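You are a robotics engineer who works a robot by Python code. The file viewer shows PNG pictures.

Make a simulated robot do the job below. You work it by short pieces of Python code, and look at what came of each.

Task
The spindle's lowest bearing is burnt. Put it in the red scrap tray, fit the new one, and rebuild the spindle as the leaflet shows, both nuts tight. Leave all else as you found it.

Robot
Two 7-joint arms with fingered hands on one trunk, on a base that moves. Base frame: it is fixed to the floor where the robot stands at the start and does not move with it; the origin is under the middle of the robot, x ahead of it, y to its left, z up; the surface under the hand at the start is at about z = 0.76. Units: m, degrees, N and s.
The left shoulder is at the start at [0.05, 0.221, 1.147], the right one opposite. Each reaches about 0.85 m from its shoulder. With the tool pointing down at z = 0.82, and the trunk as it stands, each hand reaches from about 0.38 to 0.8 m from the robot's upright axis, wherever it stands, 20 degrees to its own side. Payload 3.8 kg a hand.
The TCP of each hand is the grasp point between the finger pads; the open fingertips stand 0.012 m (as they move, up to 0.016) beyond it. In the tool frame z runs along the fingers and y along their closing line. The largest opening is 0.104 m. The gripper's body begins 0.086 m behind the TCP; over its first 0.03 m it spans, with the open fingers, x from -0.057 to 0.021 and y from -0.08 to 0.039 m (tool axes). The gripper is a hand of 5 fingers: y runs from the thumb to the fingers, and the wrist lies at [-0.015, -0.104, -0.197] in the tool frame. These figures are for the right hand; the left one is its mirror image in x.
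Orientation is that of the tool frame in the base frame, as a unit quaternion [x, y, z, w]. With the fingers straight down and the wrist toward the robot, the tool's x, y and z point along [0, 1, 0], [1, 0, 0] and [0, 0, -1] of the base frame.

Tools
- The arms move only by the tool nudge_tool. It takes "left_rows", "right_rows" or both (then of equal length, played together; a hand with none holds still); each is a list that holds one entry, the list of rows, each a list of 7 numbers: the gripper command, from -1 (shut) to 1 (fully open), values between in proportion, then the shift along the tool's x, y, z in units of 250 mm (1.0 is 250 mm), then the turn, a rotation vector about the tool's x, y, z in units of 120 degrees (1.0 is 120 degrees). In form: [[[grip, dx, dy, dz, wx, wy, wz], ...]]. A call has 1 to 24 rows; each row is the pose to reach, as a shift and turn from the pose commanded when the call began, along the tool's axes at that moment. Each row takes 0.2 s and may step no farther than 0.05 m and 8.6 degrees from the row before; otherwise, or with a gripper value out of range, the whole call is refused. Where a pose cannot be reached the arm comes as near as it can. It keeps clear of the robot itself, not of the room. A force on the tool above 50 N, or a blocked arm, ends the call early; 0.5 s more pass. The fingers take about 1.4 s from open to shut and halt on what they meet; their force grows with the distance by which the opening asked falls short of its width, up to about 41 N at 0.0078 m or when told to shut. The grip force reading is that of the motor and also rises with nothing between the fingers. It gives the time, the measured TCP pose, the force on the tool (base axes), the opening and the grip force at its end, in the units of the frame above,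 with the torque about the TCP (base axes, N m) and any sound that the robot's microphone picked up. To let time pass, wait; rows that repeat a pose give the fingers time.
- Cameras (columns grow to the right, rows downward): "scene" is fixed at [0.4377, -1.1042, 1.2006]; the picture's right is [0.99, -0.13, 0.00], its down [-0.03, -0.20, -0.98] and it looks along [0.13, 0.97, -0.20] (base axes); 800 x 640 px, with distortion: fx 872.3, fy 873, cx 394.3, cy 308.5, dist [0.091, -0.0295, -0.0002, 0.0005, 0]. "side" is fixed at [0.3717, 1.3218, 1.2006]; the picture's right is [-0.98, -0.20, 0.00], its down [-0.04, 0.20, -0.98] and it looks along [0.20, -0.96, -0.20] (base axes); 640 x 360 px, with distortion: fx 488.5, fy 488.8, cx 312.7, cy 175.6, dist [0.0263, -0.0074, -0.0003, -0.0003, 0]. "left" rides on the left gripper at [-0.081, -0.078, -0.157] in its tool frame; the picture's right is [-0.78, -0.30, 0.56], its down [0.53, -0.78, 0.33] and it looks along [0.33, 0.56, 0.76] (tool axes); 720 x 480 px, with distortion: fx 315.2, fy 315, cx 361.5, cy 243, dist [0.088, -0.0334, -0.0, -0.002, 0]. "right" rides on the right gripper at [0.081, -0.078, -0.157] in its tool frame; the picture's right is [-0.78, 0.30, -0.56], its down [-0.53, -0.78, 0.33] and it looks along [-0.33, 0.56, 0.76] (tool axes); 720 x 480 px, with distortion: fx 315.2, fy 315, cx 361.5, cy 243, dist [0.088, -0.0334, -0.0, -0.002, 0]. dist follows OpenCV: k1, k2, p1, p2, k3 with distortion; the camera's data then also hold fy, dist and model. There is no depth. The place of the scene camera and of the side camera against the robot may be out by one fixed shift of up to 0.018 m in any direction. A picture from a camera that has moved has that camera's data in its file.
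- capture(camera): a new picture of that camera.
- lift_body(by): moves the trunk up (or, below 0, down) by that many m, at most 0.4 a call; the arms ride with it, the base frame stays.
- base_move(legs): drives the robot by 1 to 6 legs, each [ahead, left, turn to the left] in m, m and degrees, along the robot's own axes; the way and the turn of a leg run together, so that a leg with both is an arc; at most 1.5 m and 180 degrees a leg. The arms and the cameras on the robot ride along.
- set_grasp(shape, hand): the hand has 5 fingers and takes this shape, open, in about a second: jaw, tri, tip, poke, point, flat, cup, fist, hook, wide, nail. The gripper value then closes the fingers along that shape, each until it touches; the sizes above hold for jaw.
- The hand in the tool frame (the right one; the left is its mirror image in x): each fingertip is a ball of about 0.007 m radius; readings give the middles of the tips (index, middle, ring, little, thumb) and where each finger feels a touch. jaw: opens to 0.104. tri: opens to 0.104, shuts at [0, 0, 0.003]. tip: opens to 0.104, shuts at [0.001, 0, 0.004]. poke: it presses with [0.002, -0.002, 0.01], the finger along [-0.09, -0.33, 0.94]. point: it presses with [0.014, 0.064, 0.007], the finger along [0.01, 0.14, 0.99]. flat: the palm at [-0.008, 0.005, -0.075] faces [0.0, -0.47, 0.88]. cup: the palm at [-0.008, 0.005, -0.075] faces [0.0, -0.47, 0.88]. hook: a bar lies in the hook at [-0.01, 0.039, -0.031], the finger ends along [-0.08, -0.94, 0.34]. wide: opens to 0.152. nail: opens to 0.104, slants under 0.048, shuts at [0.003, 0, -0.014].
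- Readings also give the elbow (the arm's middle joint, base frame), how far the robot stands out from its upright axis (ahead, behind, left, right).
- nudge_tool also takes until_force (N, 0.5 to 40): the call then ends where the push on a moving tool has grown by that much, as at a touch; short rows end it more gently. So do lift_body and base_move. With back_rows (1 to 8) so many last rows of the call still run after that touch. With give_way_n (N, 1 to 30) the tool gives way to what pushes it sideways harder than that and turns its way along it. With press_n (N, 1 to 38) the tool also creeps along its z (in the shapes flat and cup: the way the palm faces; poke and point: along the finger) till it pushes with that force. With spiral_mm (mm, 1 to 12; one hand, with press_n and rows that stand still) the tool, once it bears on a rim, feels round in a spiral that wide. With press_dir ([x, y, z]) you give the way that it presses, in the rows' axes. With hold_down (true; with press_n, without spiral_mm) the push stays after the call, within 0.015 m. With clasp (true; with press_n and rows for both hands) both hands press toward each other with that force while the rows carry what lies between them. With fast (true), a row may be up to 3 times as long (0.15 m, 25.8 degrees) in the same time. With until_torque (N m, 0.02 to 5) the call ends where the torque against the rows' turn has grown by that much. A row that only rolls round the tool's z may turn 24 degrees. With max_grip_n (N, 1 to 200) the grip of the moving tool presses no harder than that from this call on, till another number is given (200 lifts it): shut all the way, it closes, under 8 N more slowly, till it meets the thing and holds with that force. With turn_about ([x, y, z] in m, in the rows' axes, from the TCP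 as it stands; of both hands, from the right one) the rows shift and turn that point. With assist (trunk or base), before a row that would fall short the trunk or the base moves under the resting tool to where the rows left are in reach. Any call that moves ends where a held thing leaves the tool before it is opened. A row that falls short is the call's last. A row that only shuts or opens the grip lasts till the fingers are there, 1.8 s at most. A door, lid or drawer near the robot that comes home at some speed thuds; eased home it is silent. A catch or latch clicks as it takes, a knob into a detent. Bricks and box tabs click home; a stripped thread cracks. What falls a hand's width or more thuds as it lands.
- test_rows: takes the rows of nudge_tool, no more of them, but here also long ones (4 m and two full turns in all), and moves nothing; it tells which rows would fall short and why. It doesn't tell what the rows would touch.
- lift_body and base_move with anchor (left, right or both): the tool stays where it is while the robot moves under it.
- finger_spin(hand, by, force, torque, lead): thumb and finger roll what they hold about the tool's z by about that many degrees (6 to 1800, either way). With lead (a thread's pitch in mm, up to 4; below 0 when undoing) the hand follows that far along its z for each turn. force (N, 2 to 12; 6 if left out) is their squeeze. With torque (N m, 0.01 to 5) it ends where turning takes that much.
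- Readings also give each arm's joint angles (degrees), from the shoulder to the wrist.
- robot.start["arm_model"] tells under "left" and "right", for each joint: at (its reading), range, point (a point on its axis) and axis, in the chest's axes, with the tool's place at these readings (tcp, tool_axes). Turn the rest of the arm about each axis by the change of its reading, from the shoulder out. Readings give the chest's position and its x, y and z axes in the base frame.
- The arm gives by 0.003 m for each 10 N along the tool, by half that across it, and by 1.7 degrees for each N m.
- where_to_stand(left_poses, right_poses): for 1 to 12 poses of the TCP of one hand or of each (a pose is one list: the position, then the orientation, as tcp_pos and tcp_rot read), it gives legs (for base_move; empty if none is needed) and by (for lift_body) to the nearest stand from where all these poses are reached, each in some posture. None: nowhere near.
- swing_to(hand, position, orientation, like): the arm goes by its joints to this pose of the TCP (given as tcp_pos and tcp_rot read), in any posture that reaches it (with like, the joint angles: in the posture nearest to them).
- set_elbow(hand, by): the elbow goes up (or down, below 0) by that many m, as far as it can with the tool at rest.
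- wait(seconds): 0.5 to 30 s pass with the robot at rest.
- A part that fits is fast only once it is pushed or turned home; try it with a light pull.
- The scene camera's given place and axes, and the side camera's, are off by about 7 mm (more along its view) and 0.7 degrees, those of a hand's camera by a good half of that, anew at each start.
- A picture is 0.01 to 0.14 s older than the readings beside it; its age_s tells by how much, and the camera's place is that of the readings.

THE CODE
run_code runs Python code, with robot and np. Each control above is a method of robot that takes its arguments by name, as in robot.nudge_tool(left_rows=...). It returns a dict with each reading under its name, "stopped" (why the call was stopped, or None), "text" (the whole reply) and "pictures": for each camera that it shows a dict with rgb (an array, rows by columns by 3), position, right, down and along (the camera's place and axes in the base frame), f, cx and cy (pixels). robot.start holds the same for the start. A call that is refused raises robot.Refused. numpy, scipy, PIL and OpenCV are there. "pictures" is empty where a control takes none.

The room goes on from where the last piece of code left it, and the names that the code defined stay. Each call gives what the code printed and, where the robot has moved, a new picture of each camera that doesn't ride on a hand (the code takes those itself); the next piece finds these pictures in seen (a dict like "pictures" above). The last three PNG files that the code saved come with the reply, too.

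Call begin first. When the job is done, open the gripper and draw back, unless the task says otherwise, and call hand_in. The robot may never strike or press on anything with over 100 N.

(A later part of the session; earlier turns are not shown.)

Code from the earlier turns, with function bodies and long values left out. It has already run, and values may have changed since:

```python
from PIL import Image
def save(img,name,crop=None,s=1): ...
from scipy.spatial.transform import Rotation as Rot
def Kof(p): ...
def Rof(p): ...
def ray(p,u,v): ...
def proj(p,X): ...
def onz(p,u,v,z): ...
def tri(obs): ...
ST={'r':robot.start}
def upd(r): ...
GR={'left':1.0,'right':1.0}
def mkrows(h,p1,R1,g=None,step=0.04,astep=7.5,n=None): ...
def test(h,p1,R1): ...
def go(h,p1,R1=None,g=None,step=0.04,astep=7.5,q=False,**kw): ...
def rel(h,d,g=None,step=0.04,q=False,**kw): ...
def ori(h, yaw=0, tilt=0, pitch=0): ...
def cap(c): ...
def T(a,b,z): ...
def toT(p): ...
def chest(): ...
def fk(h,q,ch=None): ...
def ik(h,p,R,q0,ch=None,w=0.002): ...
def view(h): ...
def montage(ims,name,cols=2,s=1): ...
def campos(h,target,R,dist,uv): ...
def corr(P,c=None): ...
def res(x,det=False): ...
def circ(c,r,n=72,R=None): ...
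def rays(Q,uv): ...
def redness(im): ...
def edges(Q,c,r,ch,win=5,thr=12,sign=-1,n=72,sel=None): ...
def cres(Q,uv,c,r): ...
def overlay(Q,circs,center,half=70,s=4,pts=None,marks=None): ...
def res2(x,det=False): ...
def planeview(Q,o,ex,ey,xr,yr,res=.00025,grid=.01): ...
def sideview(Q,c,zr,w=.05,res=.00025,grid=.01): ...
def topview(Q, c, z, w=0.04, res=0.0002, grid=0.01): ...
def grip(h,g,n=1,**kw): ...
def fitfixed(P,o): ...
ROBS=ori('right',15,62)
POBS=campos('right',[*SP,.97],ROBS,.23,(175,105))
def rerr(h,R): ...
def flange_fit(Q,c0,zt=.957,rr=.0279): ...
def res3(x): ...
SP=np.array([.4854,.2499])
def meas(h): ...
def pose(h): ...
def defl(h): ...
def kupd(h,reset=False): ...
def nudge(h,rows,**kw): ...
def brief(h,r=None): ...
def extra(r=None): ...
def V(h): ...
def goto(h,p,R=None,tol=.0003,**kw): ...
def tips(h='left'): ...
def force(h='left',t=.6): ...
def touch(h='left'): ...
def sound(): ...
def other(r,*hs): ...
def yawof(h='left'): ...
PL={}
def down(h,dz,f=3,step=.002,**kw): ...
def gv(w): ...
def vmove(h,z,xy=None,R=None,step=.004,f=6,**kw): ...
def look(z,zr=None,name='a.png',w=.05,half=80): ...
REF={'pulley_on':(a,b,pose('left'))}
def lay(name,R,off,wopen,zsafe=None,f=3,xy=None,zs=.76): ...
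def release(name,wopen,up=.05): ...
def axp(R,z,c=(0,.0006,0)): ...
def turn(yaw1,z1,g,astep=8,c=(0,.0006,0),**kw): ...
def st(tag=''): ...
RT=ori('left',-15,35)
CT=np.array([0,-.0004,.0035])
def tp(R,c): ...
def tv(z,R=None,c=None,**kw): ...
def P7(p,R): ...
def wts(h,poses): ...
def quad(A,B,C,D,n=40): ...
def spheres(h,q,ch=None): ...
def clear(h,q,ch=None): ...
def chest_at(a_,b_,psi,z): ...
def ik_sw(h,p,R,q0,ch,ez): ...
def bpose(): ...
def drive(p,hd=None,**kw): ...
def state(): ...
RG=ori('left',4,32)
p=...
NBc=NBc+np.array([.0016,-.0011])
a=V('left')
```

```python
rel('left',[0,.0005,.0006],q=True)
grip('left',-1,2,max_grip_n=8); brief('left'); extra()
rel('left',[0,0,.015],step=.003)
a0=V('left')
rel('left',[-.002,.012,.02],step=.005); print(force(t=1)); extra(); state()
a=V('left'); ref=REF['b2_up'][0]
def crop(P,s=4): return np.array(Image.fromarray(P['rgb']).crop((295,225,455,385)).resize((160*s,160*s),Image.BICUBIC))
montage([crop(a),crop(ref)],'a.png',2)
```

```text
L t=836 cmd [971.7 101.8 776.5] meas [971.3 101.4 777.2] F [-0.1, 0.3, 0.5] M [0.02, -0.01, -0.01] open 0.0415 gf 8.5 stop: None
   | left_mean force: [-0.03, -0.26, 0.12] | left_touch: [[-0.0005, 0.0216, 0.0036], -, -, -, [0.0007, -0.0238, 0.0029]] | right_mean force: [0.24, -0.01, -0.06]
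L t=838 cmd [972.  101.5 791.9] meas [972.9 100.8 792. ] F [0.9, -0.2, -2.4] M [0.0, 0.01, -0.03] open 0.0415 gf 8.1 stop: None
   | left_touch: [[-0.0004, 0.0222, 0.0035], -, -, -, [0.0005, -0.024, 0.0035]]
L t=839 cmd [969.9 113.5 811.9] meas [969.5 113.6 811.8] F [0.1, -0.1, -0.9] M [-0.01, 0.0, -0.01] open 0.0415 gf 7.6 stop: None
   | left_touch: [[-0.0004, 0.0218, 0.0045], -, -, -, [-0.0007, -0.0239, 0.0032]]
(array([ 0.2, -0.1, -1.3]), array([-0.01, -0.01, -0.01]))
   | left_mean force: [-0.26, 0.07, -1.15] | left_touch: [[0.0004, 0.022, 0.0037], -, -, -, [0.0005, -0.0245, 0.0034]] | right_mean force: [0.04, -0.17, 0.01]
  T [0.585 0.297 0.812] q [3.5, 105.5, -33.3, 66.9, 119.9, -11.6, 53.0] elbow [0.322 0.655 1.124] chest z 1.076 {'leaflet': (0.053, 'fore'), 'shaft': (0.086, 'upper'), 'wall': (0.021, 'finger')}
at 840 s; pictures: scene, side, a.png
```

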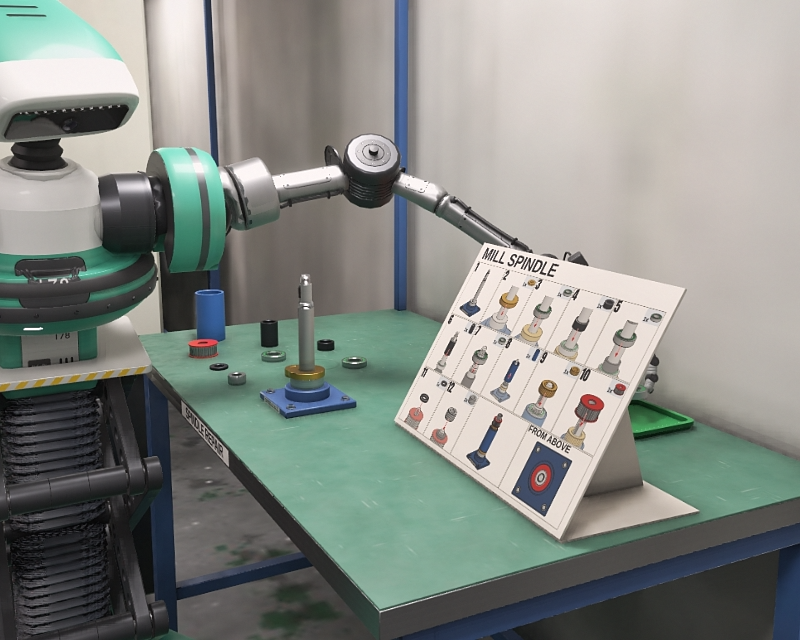

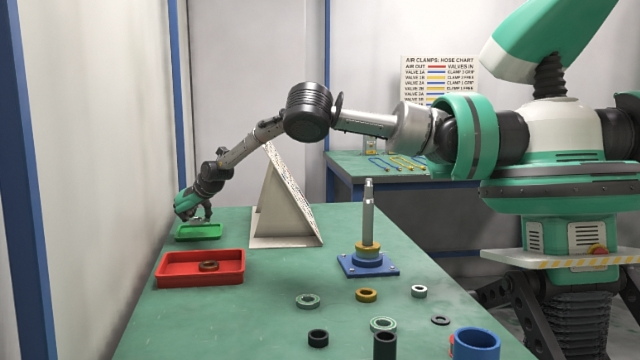

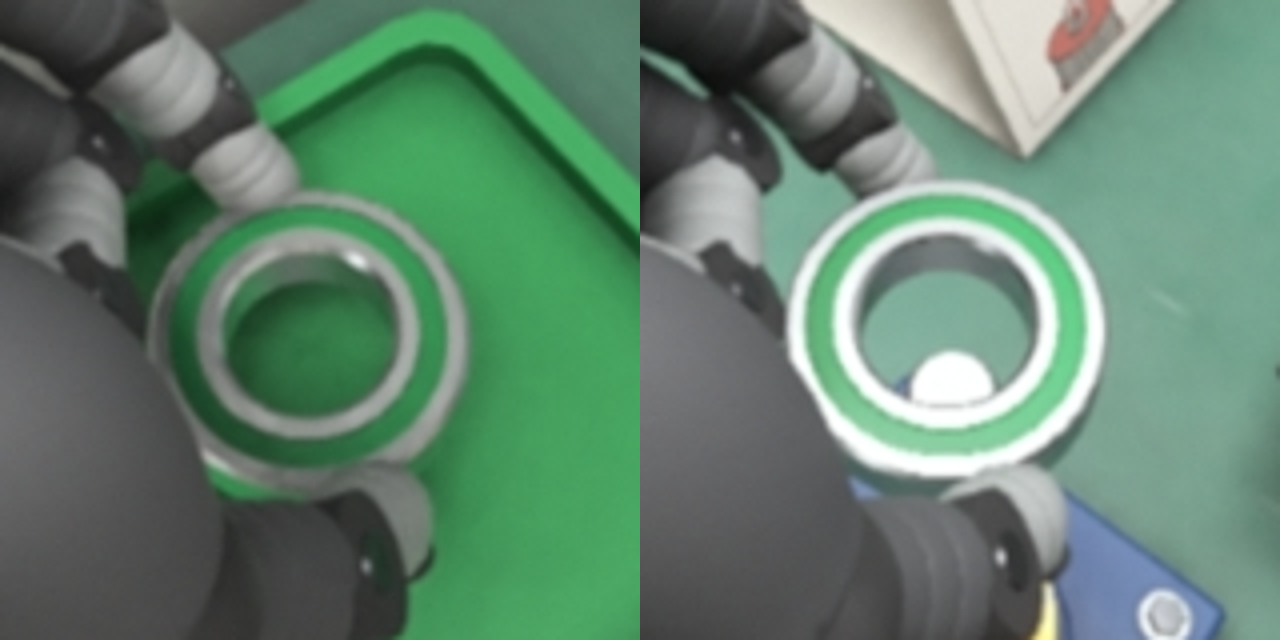

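```python
def path(pts,step=.015,astep=3,**kw):
    for p,R in pts:
        t=test('left',p,R).split('\n')[0]
        if 'every row' not in t: print(t); return False
        go('left',p,R,step=step,astep=astep,**kw); state()
        if ST['r']['stopped']: return False
    return True
ok=path([(T(.575,.35,.84),RG),(T(.555,.42,.87),RG),(T(.545,.50,.93),ori('left',0,32))],step=.012)
assert ok
other(robot.lift_body(by=0.10,anchor='left'),'left','right'); brief('left'); extra(); state()
ok=path([(T(.53,.53,1.04),ori('left',-8,32)),(T(.46,.47,1.12),ori('left',-30,32))])
```

```text
L t=841 cmd [942.6 159.2 839.8] meas [944.2 158.2 839. ] F [-0.2, -0.5, -1.1] M [0.03, -0.01, 0.0] open 0.0415 gf 7.6 stop: None
   | left_touch: [[-0.0003, 0.0218, 0.0039], -, -, -, [-0.0001, -0.0238, 0.0026]]
  T [0.575 0.35  0.84 ] q [26.2, 114.3, -57.9, 79.1, 127.7, -9.1, 46.7] elbow [0.309 0.698 1.168] chest z 1.076 {'leaflet': (0.065, 'wrist'), 'wall': (0.032, 'finger'), 'redtray': (0.096, 'hand')}
L t=843 cmd [899.2 218.3 869.7] meas [898.7 217.6 868.9] F [0.0, -0.7, -0.9] M [0.01, -0.01, 0.0] open 0.0415 gf 8.4 stop: None
   | left_touch: [[0.0007, 0.0223, 0.0039], -, -, -, [-0.0002, -0.0236, 0.0028]]
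  T [0.555 0.42  0.87 ] q [45.0, 126.2, -74.9, 93.1, 129.7, -8.8, 40.7] elbow [0.289 0.76  1.199] chest z 1.076 {'leaflet': (0.062, 'cam'), 'wall': (0.052, 'finger'), 'redtray': (0.089, 'finger')}
L t=846 cmd [862.6 290.2 930.3] meas [862.7 290.  931.3] F [0.3, 0.3, -1.6] M [-0.02, 0.0, -0.04] open 0.0415 gf 7.6 stop: None
   | left_touch: [[-0.0005, 0.0223, 0.0031], -, -, -, [-0.0003, -0.0241, 0.0028]]
  T [0.545 0.5   0.93 ] q [67.4, 138.9, -82.3, 97.4, 132.5, -24.8, 24.0] elbow [0.25  0.851 1.191] chest z 1.0762 {'wall': (0.058, 'finger')}
L t=848 cmd [863.6 290.3 931.1] meas [863.6 290.3 931.1] F [-0.1, 0.9, -1.1] M [-0.03, 0.05, 0.02] open 0.0415 gf 8.3 stop: None
   | left_touch: [[-0.0002, 0.022, 0.0046], -, -, -, [0.0, -0.0244, 0.0035]]
  T [0.546 0.5   0.931] q [60.3, 125.4, -93.2, 93.8, 128.7, -10.4, 26.1] elbow [0.288 0.846 1.258] chest z 1.1804 {'wall': (0.058, 'hand')}
L t=850 cmd [ 838.3  312.4 1040.2] meas [ 838.4  311.5 1040.4] F [0.7, -0.4, -0.7] M [0.02, 0.0, 0.03] open 0.0413 gf 8.2 stop: None
   | left_touch: [[-0.0003, 0.022, 0.0043], -, -, -, [0.0008, -0.0238, 0.0028]]
  T [0.53  0.529 1.04 ] q [68.9, 137.1, -83.4, 95.9, 131.4, -31.7, 15.6] elbow [0.256 0.896 1.27 ] chest z 1.1811 {'wall': (0.068, 'hand')}
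L t=852 cmd [ 791.7  233.3 1120.6] meas [ 789.8  233.7 1121.5] F [-0.7, 0.5, -0.9] M [0.01, -0.01, 0.01] open 0.0413 gf 8.0 stop: None
   | left_touch: [[-0.0001, 0.0222, 0.0033], -, -, -, [-0.0003, -0.0242, 0.0037]]
  T [0.459 0.471 1.121] q [71.8, 131.9, -68.0, 94.2, 134.3, -52.0, 6.5] elbow [0.268 0.88  1.258] chest z 1.1811 {}
at 852 s; pictures: scene, side
```

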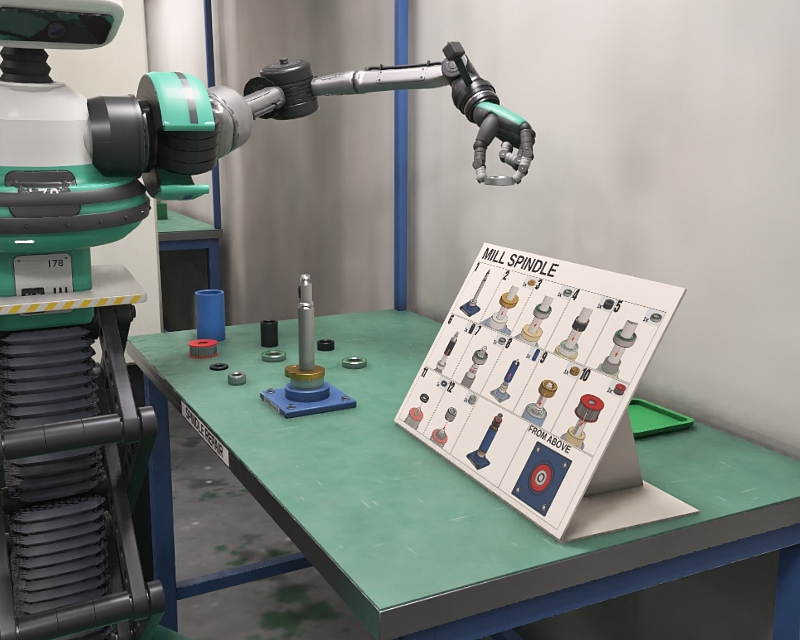

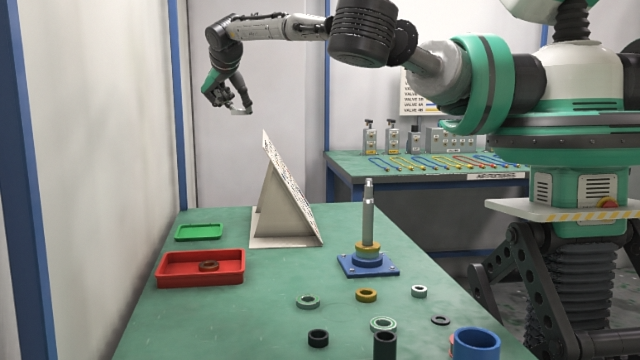

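```python
ok=path([(T(.28,.36,1.14),ori('left',-65,32)),(T(.12,.30,1.10),ori('left',-84,32))],step=.018)
assert ok
drive(T(-.30,.76,0))
drive([0,0])
drive([0,0],0)
c,h=bpose()
if np.linalg.norm(c)>.006 or abs(h)>.7: drive([0,0],0)
brief('left'); extra(); state(); print(ST['r']['right_tcp_pos'],ST['r']['right_joint angles'])
```

```text
L t=855 cmd [ 661.    69.5 1140.5] meas [ 660.5   71.3 1141.2] F [-0.5, 0.5, -1.2] M [-0.02, 0.01, -0.01] open 0.0399 gf 7.9 stop: None
   | left_touch: [[-0.0002, 0.0223, 0.004], -, -, -, [0.0011, -0.0245, 0.0035]]
  T [0.28  0.362 1.141] q [67.6, 111.4, -50.4, 99.5, 132.4, -63.3, 3.6] elbow [0.316 0.794 1.236] chest z 1.1807 {}
L t=857 cmd [ 532.   -43.7 1099.9] meas [ 532.6  -44.6 1099.8] F [0.1, -0.1, -1.9] M [0.01, 0.04, 0.02] open 0.0399 gf 8.3 stop: None
   | left_touch: [[-0.0001, 0.0223, 0.0041], -, -, -, [0.0, -0.024, 0.0028]]
  T [0.12  0.299 1.1  ] q [63.9, 86.6, -43.0, 105.0, 117.3, -63.9, 11.7] elbow [0.328 0.685 1.174] chest z 1.1834 {}
base [-0.0225  0.2438] [-0.3026  0.7591] -69.5 None
   | left_touch: [[0.0002, 0.0215, 0.0034], -, -, -, [-0.0002, -0.0237, 0.0032]]
base [-0.0024  0.0062] [-0.365   0.5289] -69.3 None
   | left_touch: [[0.0005, 0.0216, 0.0044], -, -, -, [-0.0001, -0.0238, 0.0027]]
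base [-0.0014 -0.0004] [-0.3663  0.5224] -1.5 None
   | left_touch: [[0.0004, 0.0222, 0.0033], -, -, -, [-0.0003, -0.0234, 0.0027]]
base [ 0.0065 -0.008 ] [-0.3615  0.5126] 0.3 None
   | left_touch: [[0.0002, 0.0223, 0.0041], -, -, -, [-0.0007, -0.0231, 0.0035]]
L t=866 cmd [ 473.1  301.9 1099.8] meas [ 473.1  301.9 1099.8] F [0.1, 0.3, -1.0] M [0.0, -0.01, -0.03] open 0.04 gf 8.2 stop: None
   | left_touch: [[0.0002, 0.0223, 0.0041], -, -, -, [-0.0007, -0.0231, 0.0035]]
  T [0.183 0.644 1.1  ] q [64.0, 86.5, -43.0, 104.9, 117.3, -64.3, 12.0] elbow [-0.106  0.971  1.175] chest z 1.1821 {}
[0.365, -0.2331, 0.9354] [76.3, 87.2, -75.3, 136.3, -104.0, 69.6, -114.5]
at 866 s; pictures: scene, side
```

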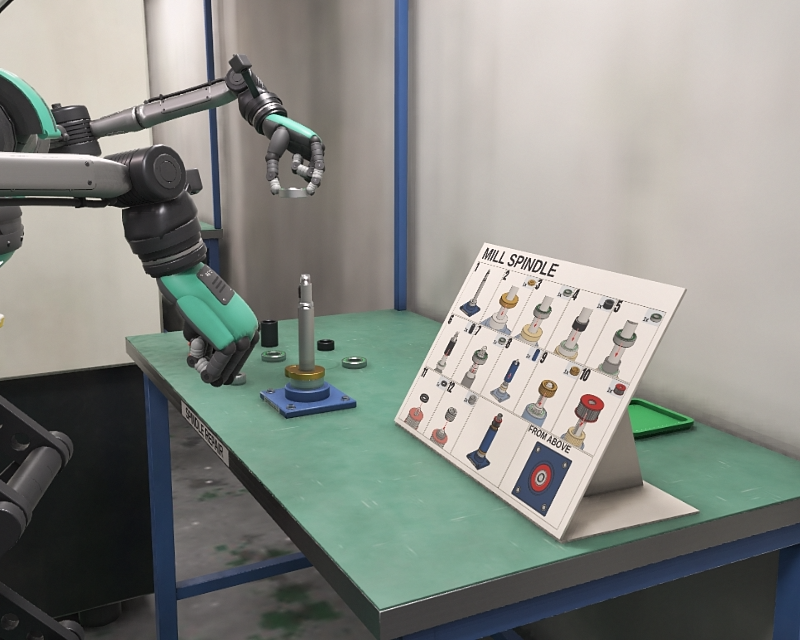

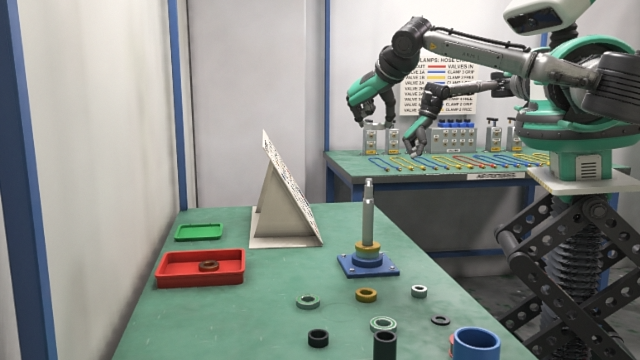

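```python
for p,R in (([.46,-.05,.97],ori('right',10,30)),([.455,.07,.88],ori('right',15,58)),(POBS,ROBS)):
    t=test('right',p,R).split('\n')[0]; print(t); assert 'every row' in t
    go('right',p,R,step=.025,astep=5); print(ST['r']['right_joint angles'],ST['r']['right_elbow'])
kupd('left',True)
RT32=ori('left',-15,32)
go('left',tp(RT32,[*SP,1.04]),RT32,step=.012,q=True)
goto('left',tp(RT32,[*SP,1.01]),RT32,step=.01)
goto('left',tp(RT32,[*SP,.995]),RT32,step=.005)
a,b=look(.96,(.89,1.01))
montage([topview(a,SP,.971,.03,.0001,.005),topview(a,SP,.9975,.03,.0001,.005)],'b.png',2)
```

```text
every row is in reach
R t=869 cmd [459.6 -50.1 970.3] meas [459.3 -50.1 970.5] F [0.9, -1.5, 0.3] M [0.04, 0.02, 0.0] open 0.0962 gf 0.1 stop: None
   | left_touch: [[0.0005, 0.0217, 0.0033], -, -, -, [0.0001, -0.0237, 0.0029]]
[75.7, 60.3, -75.6, 126.3, -120.1, 50.2, -108.4] [0.2073, -0.462, 1.1203]
every row is in reach
R t=871 cmd [455.5  70.7 880.9] meas [456.2  71.5 881.9] F [-0.6, -0.6, -0.3] M [0.01, -0.02, 0.02] open 0.0962 gf 0.2 stop: None
   | left_touch: [[-0.0002, 0.0226, 0.0042], -, -, -, [0.0002, -0.0232, 0.0026]]
[59.1, 43.4, -81.1, 106.6, -120.9, 16.6, -110.3] [0.2336, -0.4001, 1.0416]
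every row is in reach
R t=872 cmd [453.5 154.1 852.8] meas [453.9 153.8 854.4] F [0.1, 0.0, 0.7] M [0.0, -0.01, -0.02] open 0.0962 gf 0.1 stop: None
   | left_touch: [[-0.0005, 0.0224, 0.0041], -, -, -, [-0.0006, -0.0227, 0.0029]]
[50.6, 27.6, -76.2, 95.4, -132.3, 16.6, -105.6] [0.2444, -0.3325, 0.9848]
L t=876 cmd [ 486.3  251.6 1013.1] meas [ 486.4  251.5 1013.7] F [-0.1, 0.9, -1.2] M [0.01, -0.01, 0.03] open 0.0396 gf 8.0 stop: None
   | left_touch: [[-0.0005, 0.0211, 0.0037], -, -, -, [0.0007, -0.0245, 0.0023]]
L t=877 cmd [486.3 251.6 998. ] meas [487.1 250.1 998.8] F [-0.4, -1.2, -0.7] M [-0.02, 0.0, 0.01] open 0.0394 gf 7.9 stop: None
   | left_touch: [[0.0004, 0.0219, 0.0037], -, -, -, [0.0002, -0.0245, 0.0031]]
at 877 s; pictures: scene, side, a.png, b.png
```

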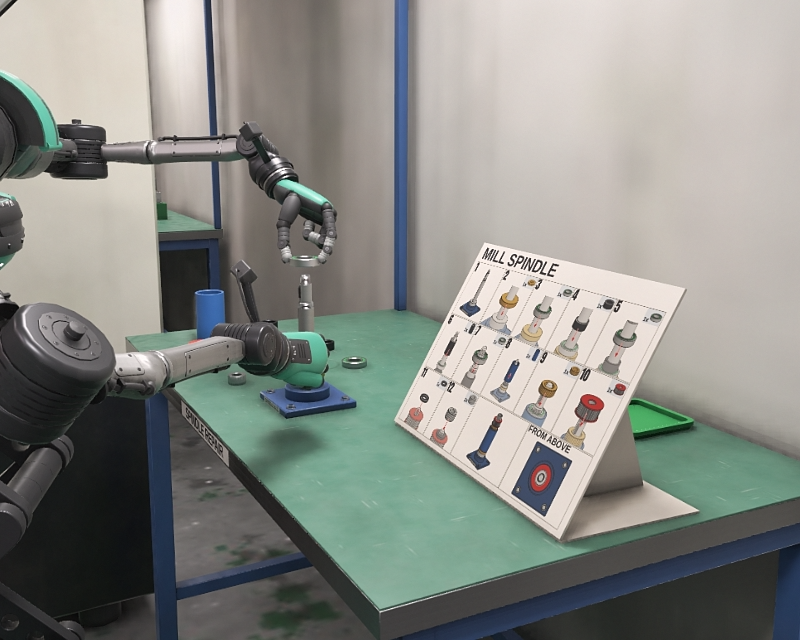

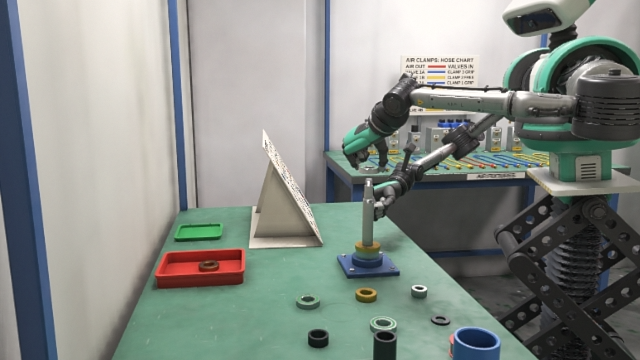

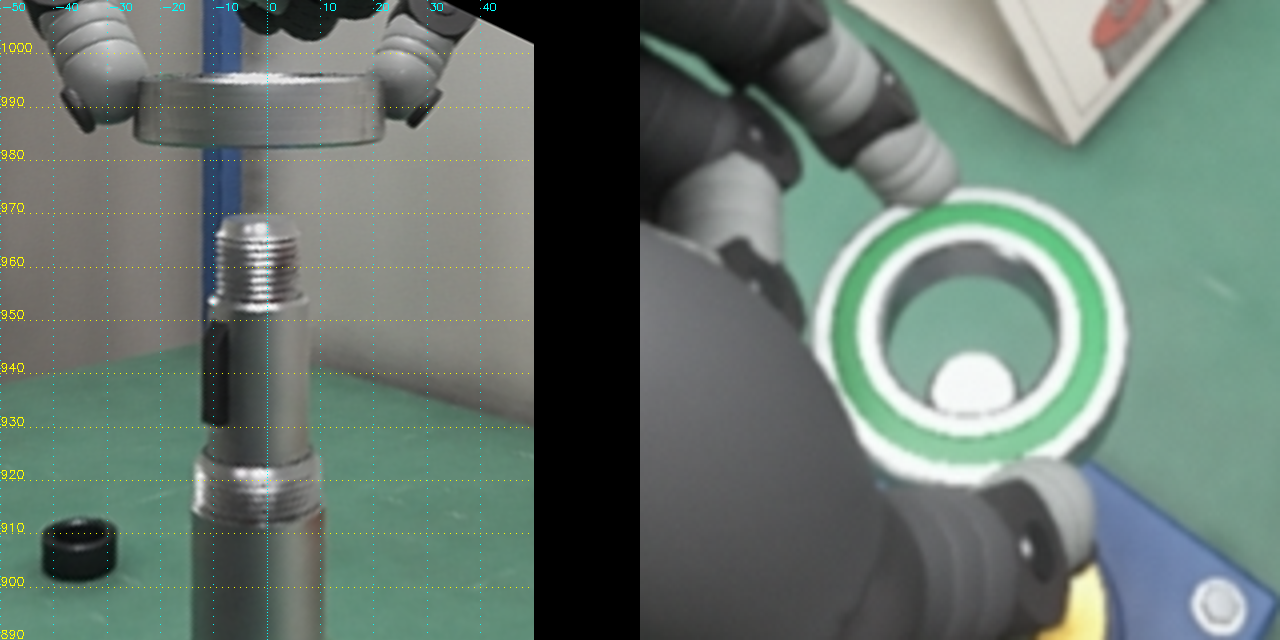

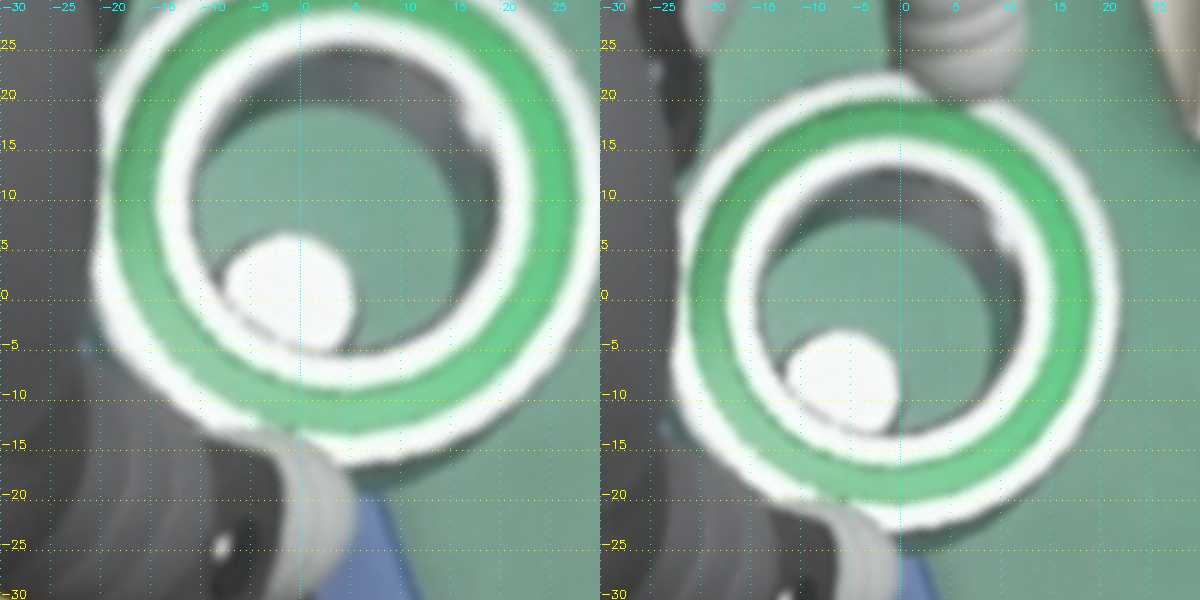

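```python
for z,s_ in ((.968,.003),(.94,.0015),(.915,.0015)):
    tv(z,RT32,step=s_,f=2.5)
    if ST['r']['stopped']: break
print(force())
a,b=look(.93,(.88,.99))
```

```text
L t=880 cmd [486.3 251.9 971.1] meas [486.3 253.6 972. ] F [-0.1, 0.6, -1.1] M [-0.01, -0.02, 0.0] open 0.0394 gf 8.0 stop: None
   | left_touch: [[0.0003, 0.0219, 0.0036], -, -, -, [-0.0005, -0.0247, 0.0031]]
L t=884 cmd [486.5 251.4 943. ] meas [487.7 250.6 943.4] F [0.1, 0.2, -1.3] M [-0.01, 0.0, 0.01] open 0.0396 gf 8.0 stop: None
   | left_touch: [[0.0005, 0.0215, 0.0042], -, -, -, [-0.0012, -0.024, 0.0029]]
L t=888 cmd [487.5 250.2 919.3] meas [487.5 250.2 919.3] F [0.5, -2.4, 0.1] M [-0.01, 0.0, 0.01] open 0.0402 gf 8.2 stop: stopped in row 17 (left hand): the force on the tool changed by as much as was asked; the commanded pose now lies on the row's line, as far along as the tool got
   | left_touch: [[0.0005, 0.0214, 0.0038], -, -, -, [0.0009, -0.0226, 0.0028]] | stopped in row 17 (left hand): the force on the tool changed by as much as was asked; the commanded pose now lies on the row's line, as far along as the tool got
(array([ 0.5, -2. ,  0.3]), array([-0.02,  0.04, -0.02]))
at 889 s; pictures: scene, side, a.png
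```

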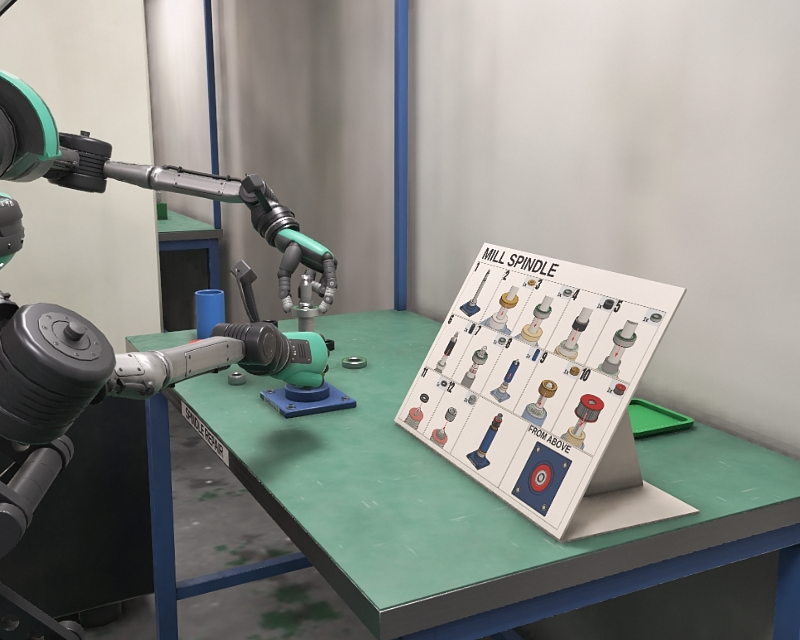

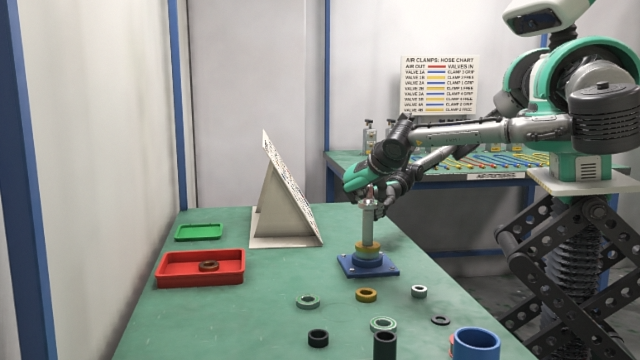

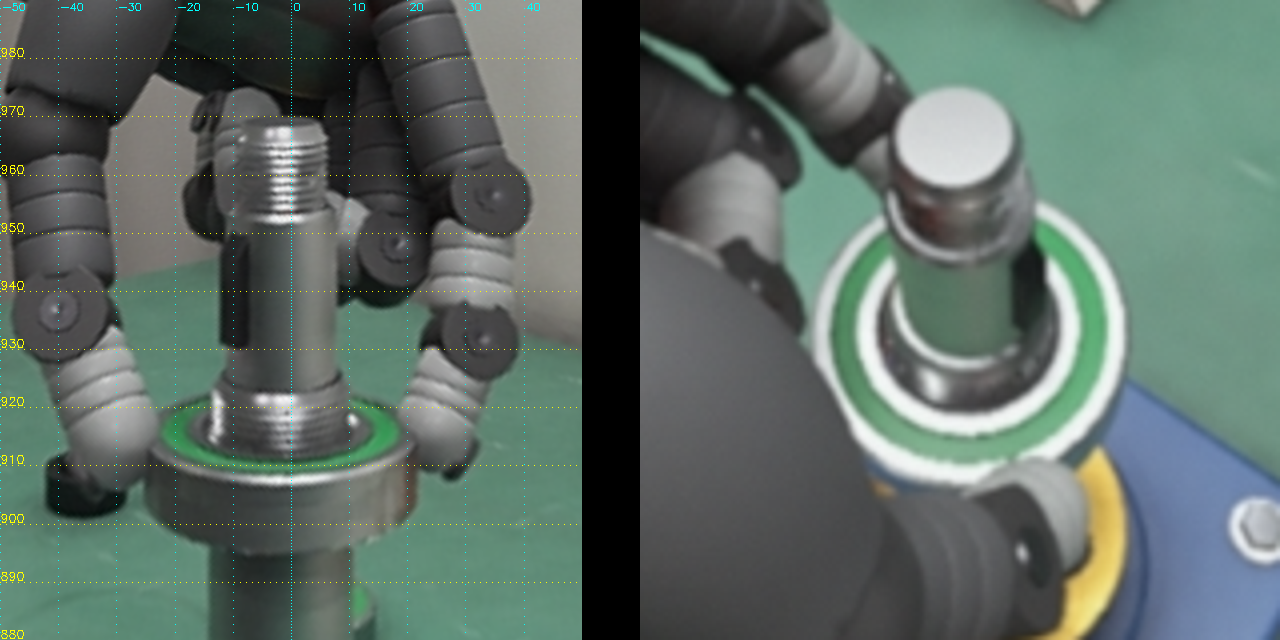

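```python
def mforce(t=.8):
    r=upd(robot.wait(seconds=t))
    for s_ in r['text'].split('\n'):
        if s_.startswith('left_mean force'): return np.array(eval(s_.split(':')[1]))
    return np.array(r['left_force'])
def vert(dz,dxy=(0,0),step=.002,f=3,g=None):
    R=Rot.from_rotvec(.5*(meas('left')[1]*pose('left')[1].inv()).as_rotvec())*pose('left')[1]
    d=R.inv().apply([dxy[0],dxy[1],dz]); n=int(min(24,max(1,np.ceil(abs(dz)/step))))
    return nudge('left',[[GR['left'] if g is None else g]+list(d*k/n/.25)+[0,0,0] for k in range(1,n+1)],**({'until_force':f} if f else {}))
def slide(zend,stage=.02,f=3,step=.002,maxn=20,k=.00025):
    stuck=0
    for i in range(maxn):
        F=mforce(); z=pose('left')[0][2]
        print('  z %.1f'%(z*1000),'F',F,'op',ST['r']['left_opening'],touch())
        if z<zend+.0006: return 'end'
        c=np.clip(F[:2]*k,-.001,.001)*(np.linalg.norm(F[:2])>.7)
        if np.any(c): vert(0,c,f=None)
        r=vert(max(-stage,zend-z),step=step,f=f)
        if sound(): print(sound())
        if r['stopped']:
            print('   stop at z %.1f'%(pose('left')[0][2]*1000),r['left_force'])
            stuck=stuck+1 if z-pose('left')[0][2]<.002 else 0
            if stuck>=2: return 'stuck'
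    return 'max'
print(slide(.835))
a,b=look(.84,(.79,.90))
```

```text
z 919.3 F [ 0.34 -1.5  -0.8 ] op 0.0402 left_touch: [[0.0006, 0.0222, 0.0038], -, -, -, [0.0001, -0.0234, 0.0021]]
  z 899.0 F [ 0.96 -2.49 -0.17] op 0.0389 left_touch: [[0.0, 0.0219, 0.0031], -, -, -, [-0.0015, -0.0228, 0.0033]]
  z 878.5 F [-0.38  0.42 -0.53] op 0.0389 left_touch: [[-0.0001, 0.0219, 0.0036], -, -, -, [-0.0005, -0.024, 0.0032]]
  z 858.8 F [-0.85  0.92 -1.09] op 0.0389 left_touch: [[-0.0006, 0.022, 0.0047], -, -, -, [0.0006, -0.0242, 0.0026]]
  z 838.8 F [-0.05 -0.5  -1.03] op 0.0395 left_touch: [[-0.0001, 0.0217, 0.0031], -, -, -, [0.0001, -0.023, 0.0032]]
  z 834.9 F [-0.37 -0.2  -1.14] op 0.0396 left_touch: [[0.0004, 0.0223, 0.0038], -, -, -, [0.0011, -0.0233, 0.0034]]
end
at 905 s; pictures: scene, side, a.png
```

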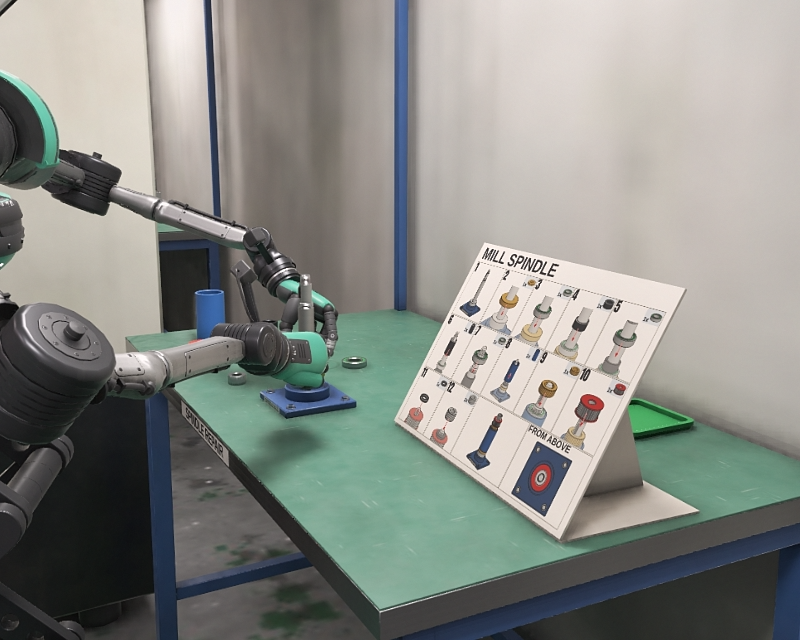

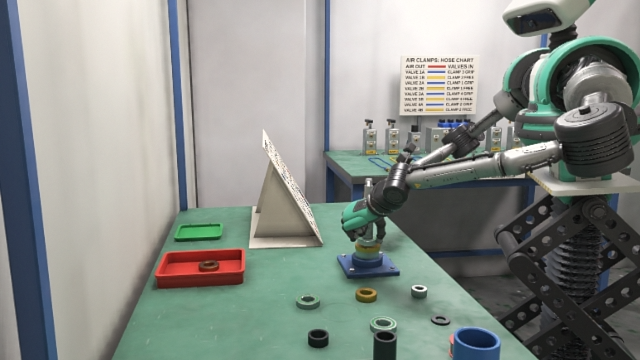

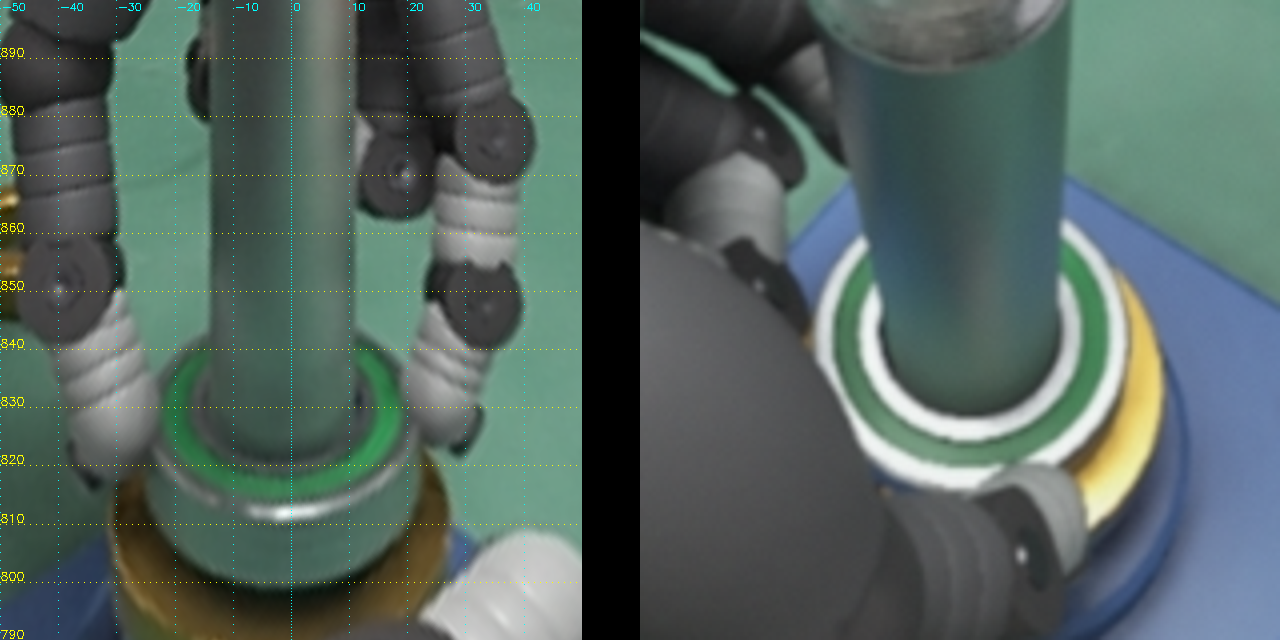

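```python
print(pose('left')[0]+pose('left')[1].apply(CT))
vert(-.012,step=.001,f=5); brief('left'); print(sound())
grip('left',gv(.066),2)
a,b=look(.84,(.79,.90))
tv(.90,RT32,step=.008,f=4); tv(1.0,RT32,step=.008,f=4)
assert not ST['r']['stopped']
b1=V('right'); save(sideview(b1,SP,(.78,.90),.05,.0002),'b.png')
go('left',pose('left')[0]+[0,0,.02],None,q=True)
Rs=ori('left',25,35); cs_=(PL['short'][0]+PL['short'][1].apply(CT))[:2]
go('left',tp(Rs,[*cs_,1.0]),Rs,g=gv(.056),step=.025,astep=5,q=True)
goto('left',tp(Rs,[*cs_,.83]),Rs,step=.02)
goto('left',tp(Rs,[*cs_,.795]),Rs,step=.008)
a=V('left'); save(topview(a,cs_,.776,.03,.0001,.005),'c.png')
```

```text
[0.4858 0.2489 0.832 ]
L t=908 cmd [485.5 251.3 829.5] meas [485.5 251.3 829.5] F [0.4, 0.0, 1.4] M [-0.03, -0.04, -0.03] open 0.04 gf 8.1 stop: stopped in row 9 (left hand): the force on the tool changed by as much as was asked; the commanded pose now lies on the row's line, as far along as the tool got
[]
L t=913 cmd [487.  251.7 903.7] meas [488.2 252.  905. ] F [0.4, -0.5, -0.6] M [-0.02, 0.01, -0.02] open 0.0655 gf 0.1 stop: None
L t=917 cmd [ 486.6  251.5 1003.5] meas [ 487.3  251.2 1004.7] F [-0.1, 0.4, 0.8] M [0.02, -0.02, 0.0] open 0.0655 gf 0.0 stop: None
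L t=925 cmd [532.3 598.9 832.9] meas [531.8 599.4 833.2] F [-0.8, -0.2, 0.2] M [0.03, -0.02, -0.02] open 0.0552 gf 0.1 stop: None
L t=928 cmd [532.6 598.7 797.9] meas [532.9 598.6 798.3] F [1.5, 0.3, 0.0] M [0.0, 0.02, -0.03] open 0.0552 gf 0.1 stop: None
at 927 s; pictures: scene, side, a.png, b.png, c.png
```

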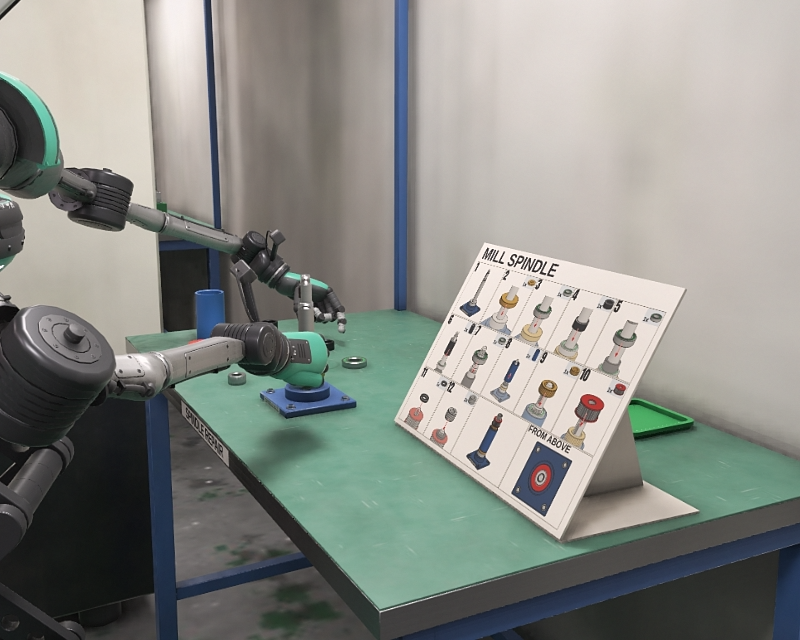

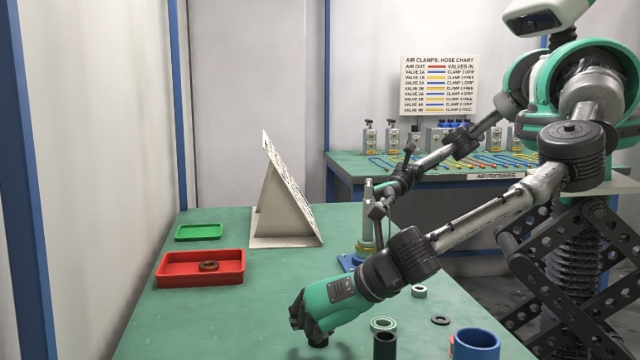

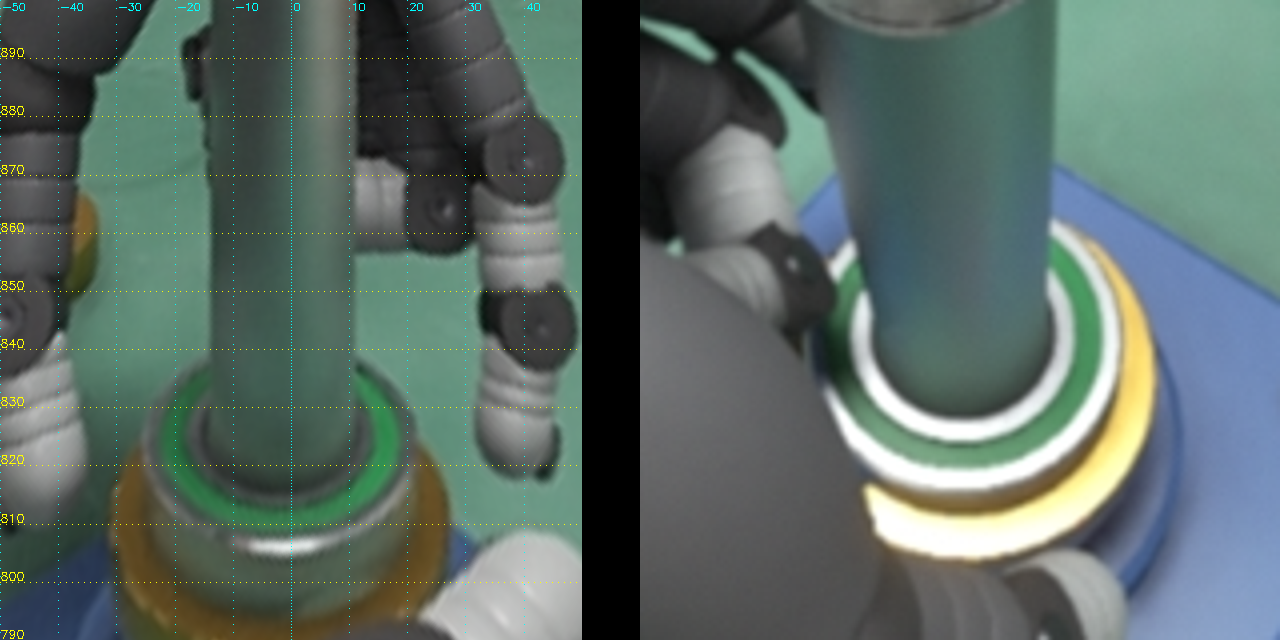

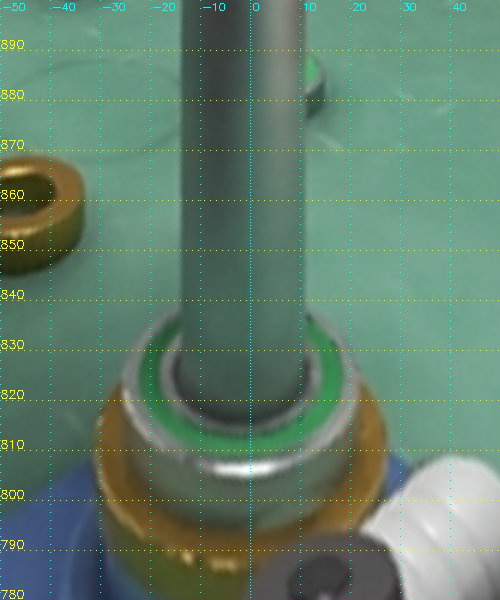

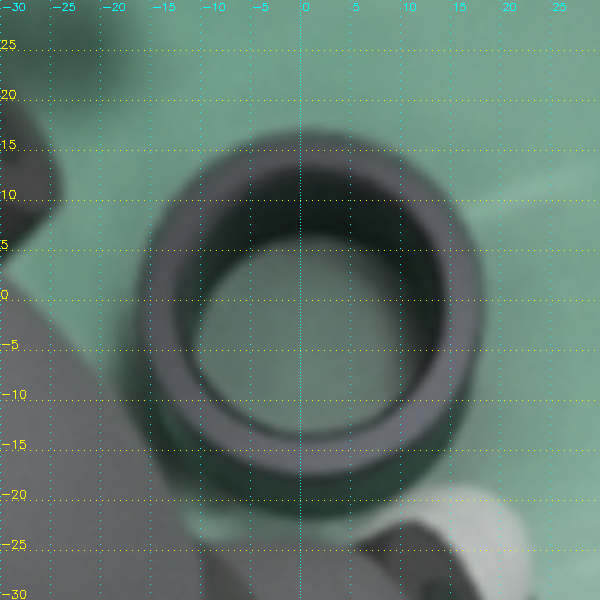

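```python
cs_=cs_+np.array([0,-.0014])
tv(.7705,Rs,cs_,step=.002,f=2.5)
grip('left',-1,2,max_grip_n=7); brief('left'); extra()
rel('left',[0,0,.02],step=.004)
go('left',pose('left')[0]*[1,1,0]+[0,0,1.02],None,step=.02,q=True)
go('left',tp(RT,[*SP,1.025]),RT,step=.02,astep=4,q=True)
goto('left',tp(RT,[*SP,.997]),RT,step=.006)
a,b=look(.96,(.89,1.01))
montage([topview(a,SP,.971,.03,.0001,.005),topview(a,SP,1.0025,.03,.0001,.005)],'b.png',2)
```

```text
L t=930 cmd [532.5 597.3 773.5] meas [532.3 597.6 774.6] F [-0.6, 0.0, 0.3] M [-0.02, 0.0, 0.03] open 0.0552 gf 0.1 stop: None
L t=933 cmd [532.5 597.3 773.5] meas [532.4 597.6 774.5] F [0.4, -1.1, 0.0] M [0.01, 0.02, -0.01] open 0.0299 gf 7.2 stop: None
   | left_mean force: [-0.09, -0.01, 0.05] | left_touch: [[0.0002, 0.0162, 0.0044], -, -, -, [-0.0008, -0.0179, 0.0027]] | right_mean force: [-0.06, -0.04, -0.12]
L t=934 cmd [532.3 597.2 793.6] meas [531.  596.5 793.8] F [-0.6, -0.2, 0.6] M [0.02, -0.01, 0.0] open 0.0299 gf 7.2 stop: None
   | left_touch: [[0.0001, 0.0155, 0.0048], -, -, -, [0.0001, -0.0177, 0.0037]]
L t=943 cmd [486.3 251.7 999.8] meas [486.4 251.7 999.7] F [0.3, 0.9, -0.6] M [0.02, -0.03, 0.02] open 0.0293 gf 7.1 stop: None
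   | left_touch: [[-0.0002, 0.0155, 0.0027], -, -, -, [0.0, -0.018, 0.003]]
at 943 s; pictures: scene, side, a.png, b.png
```

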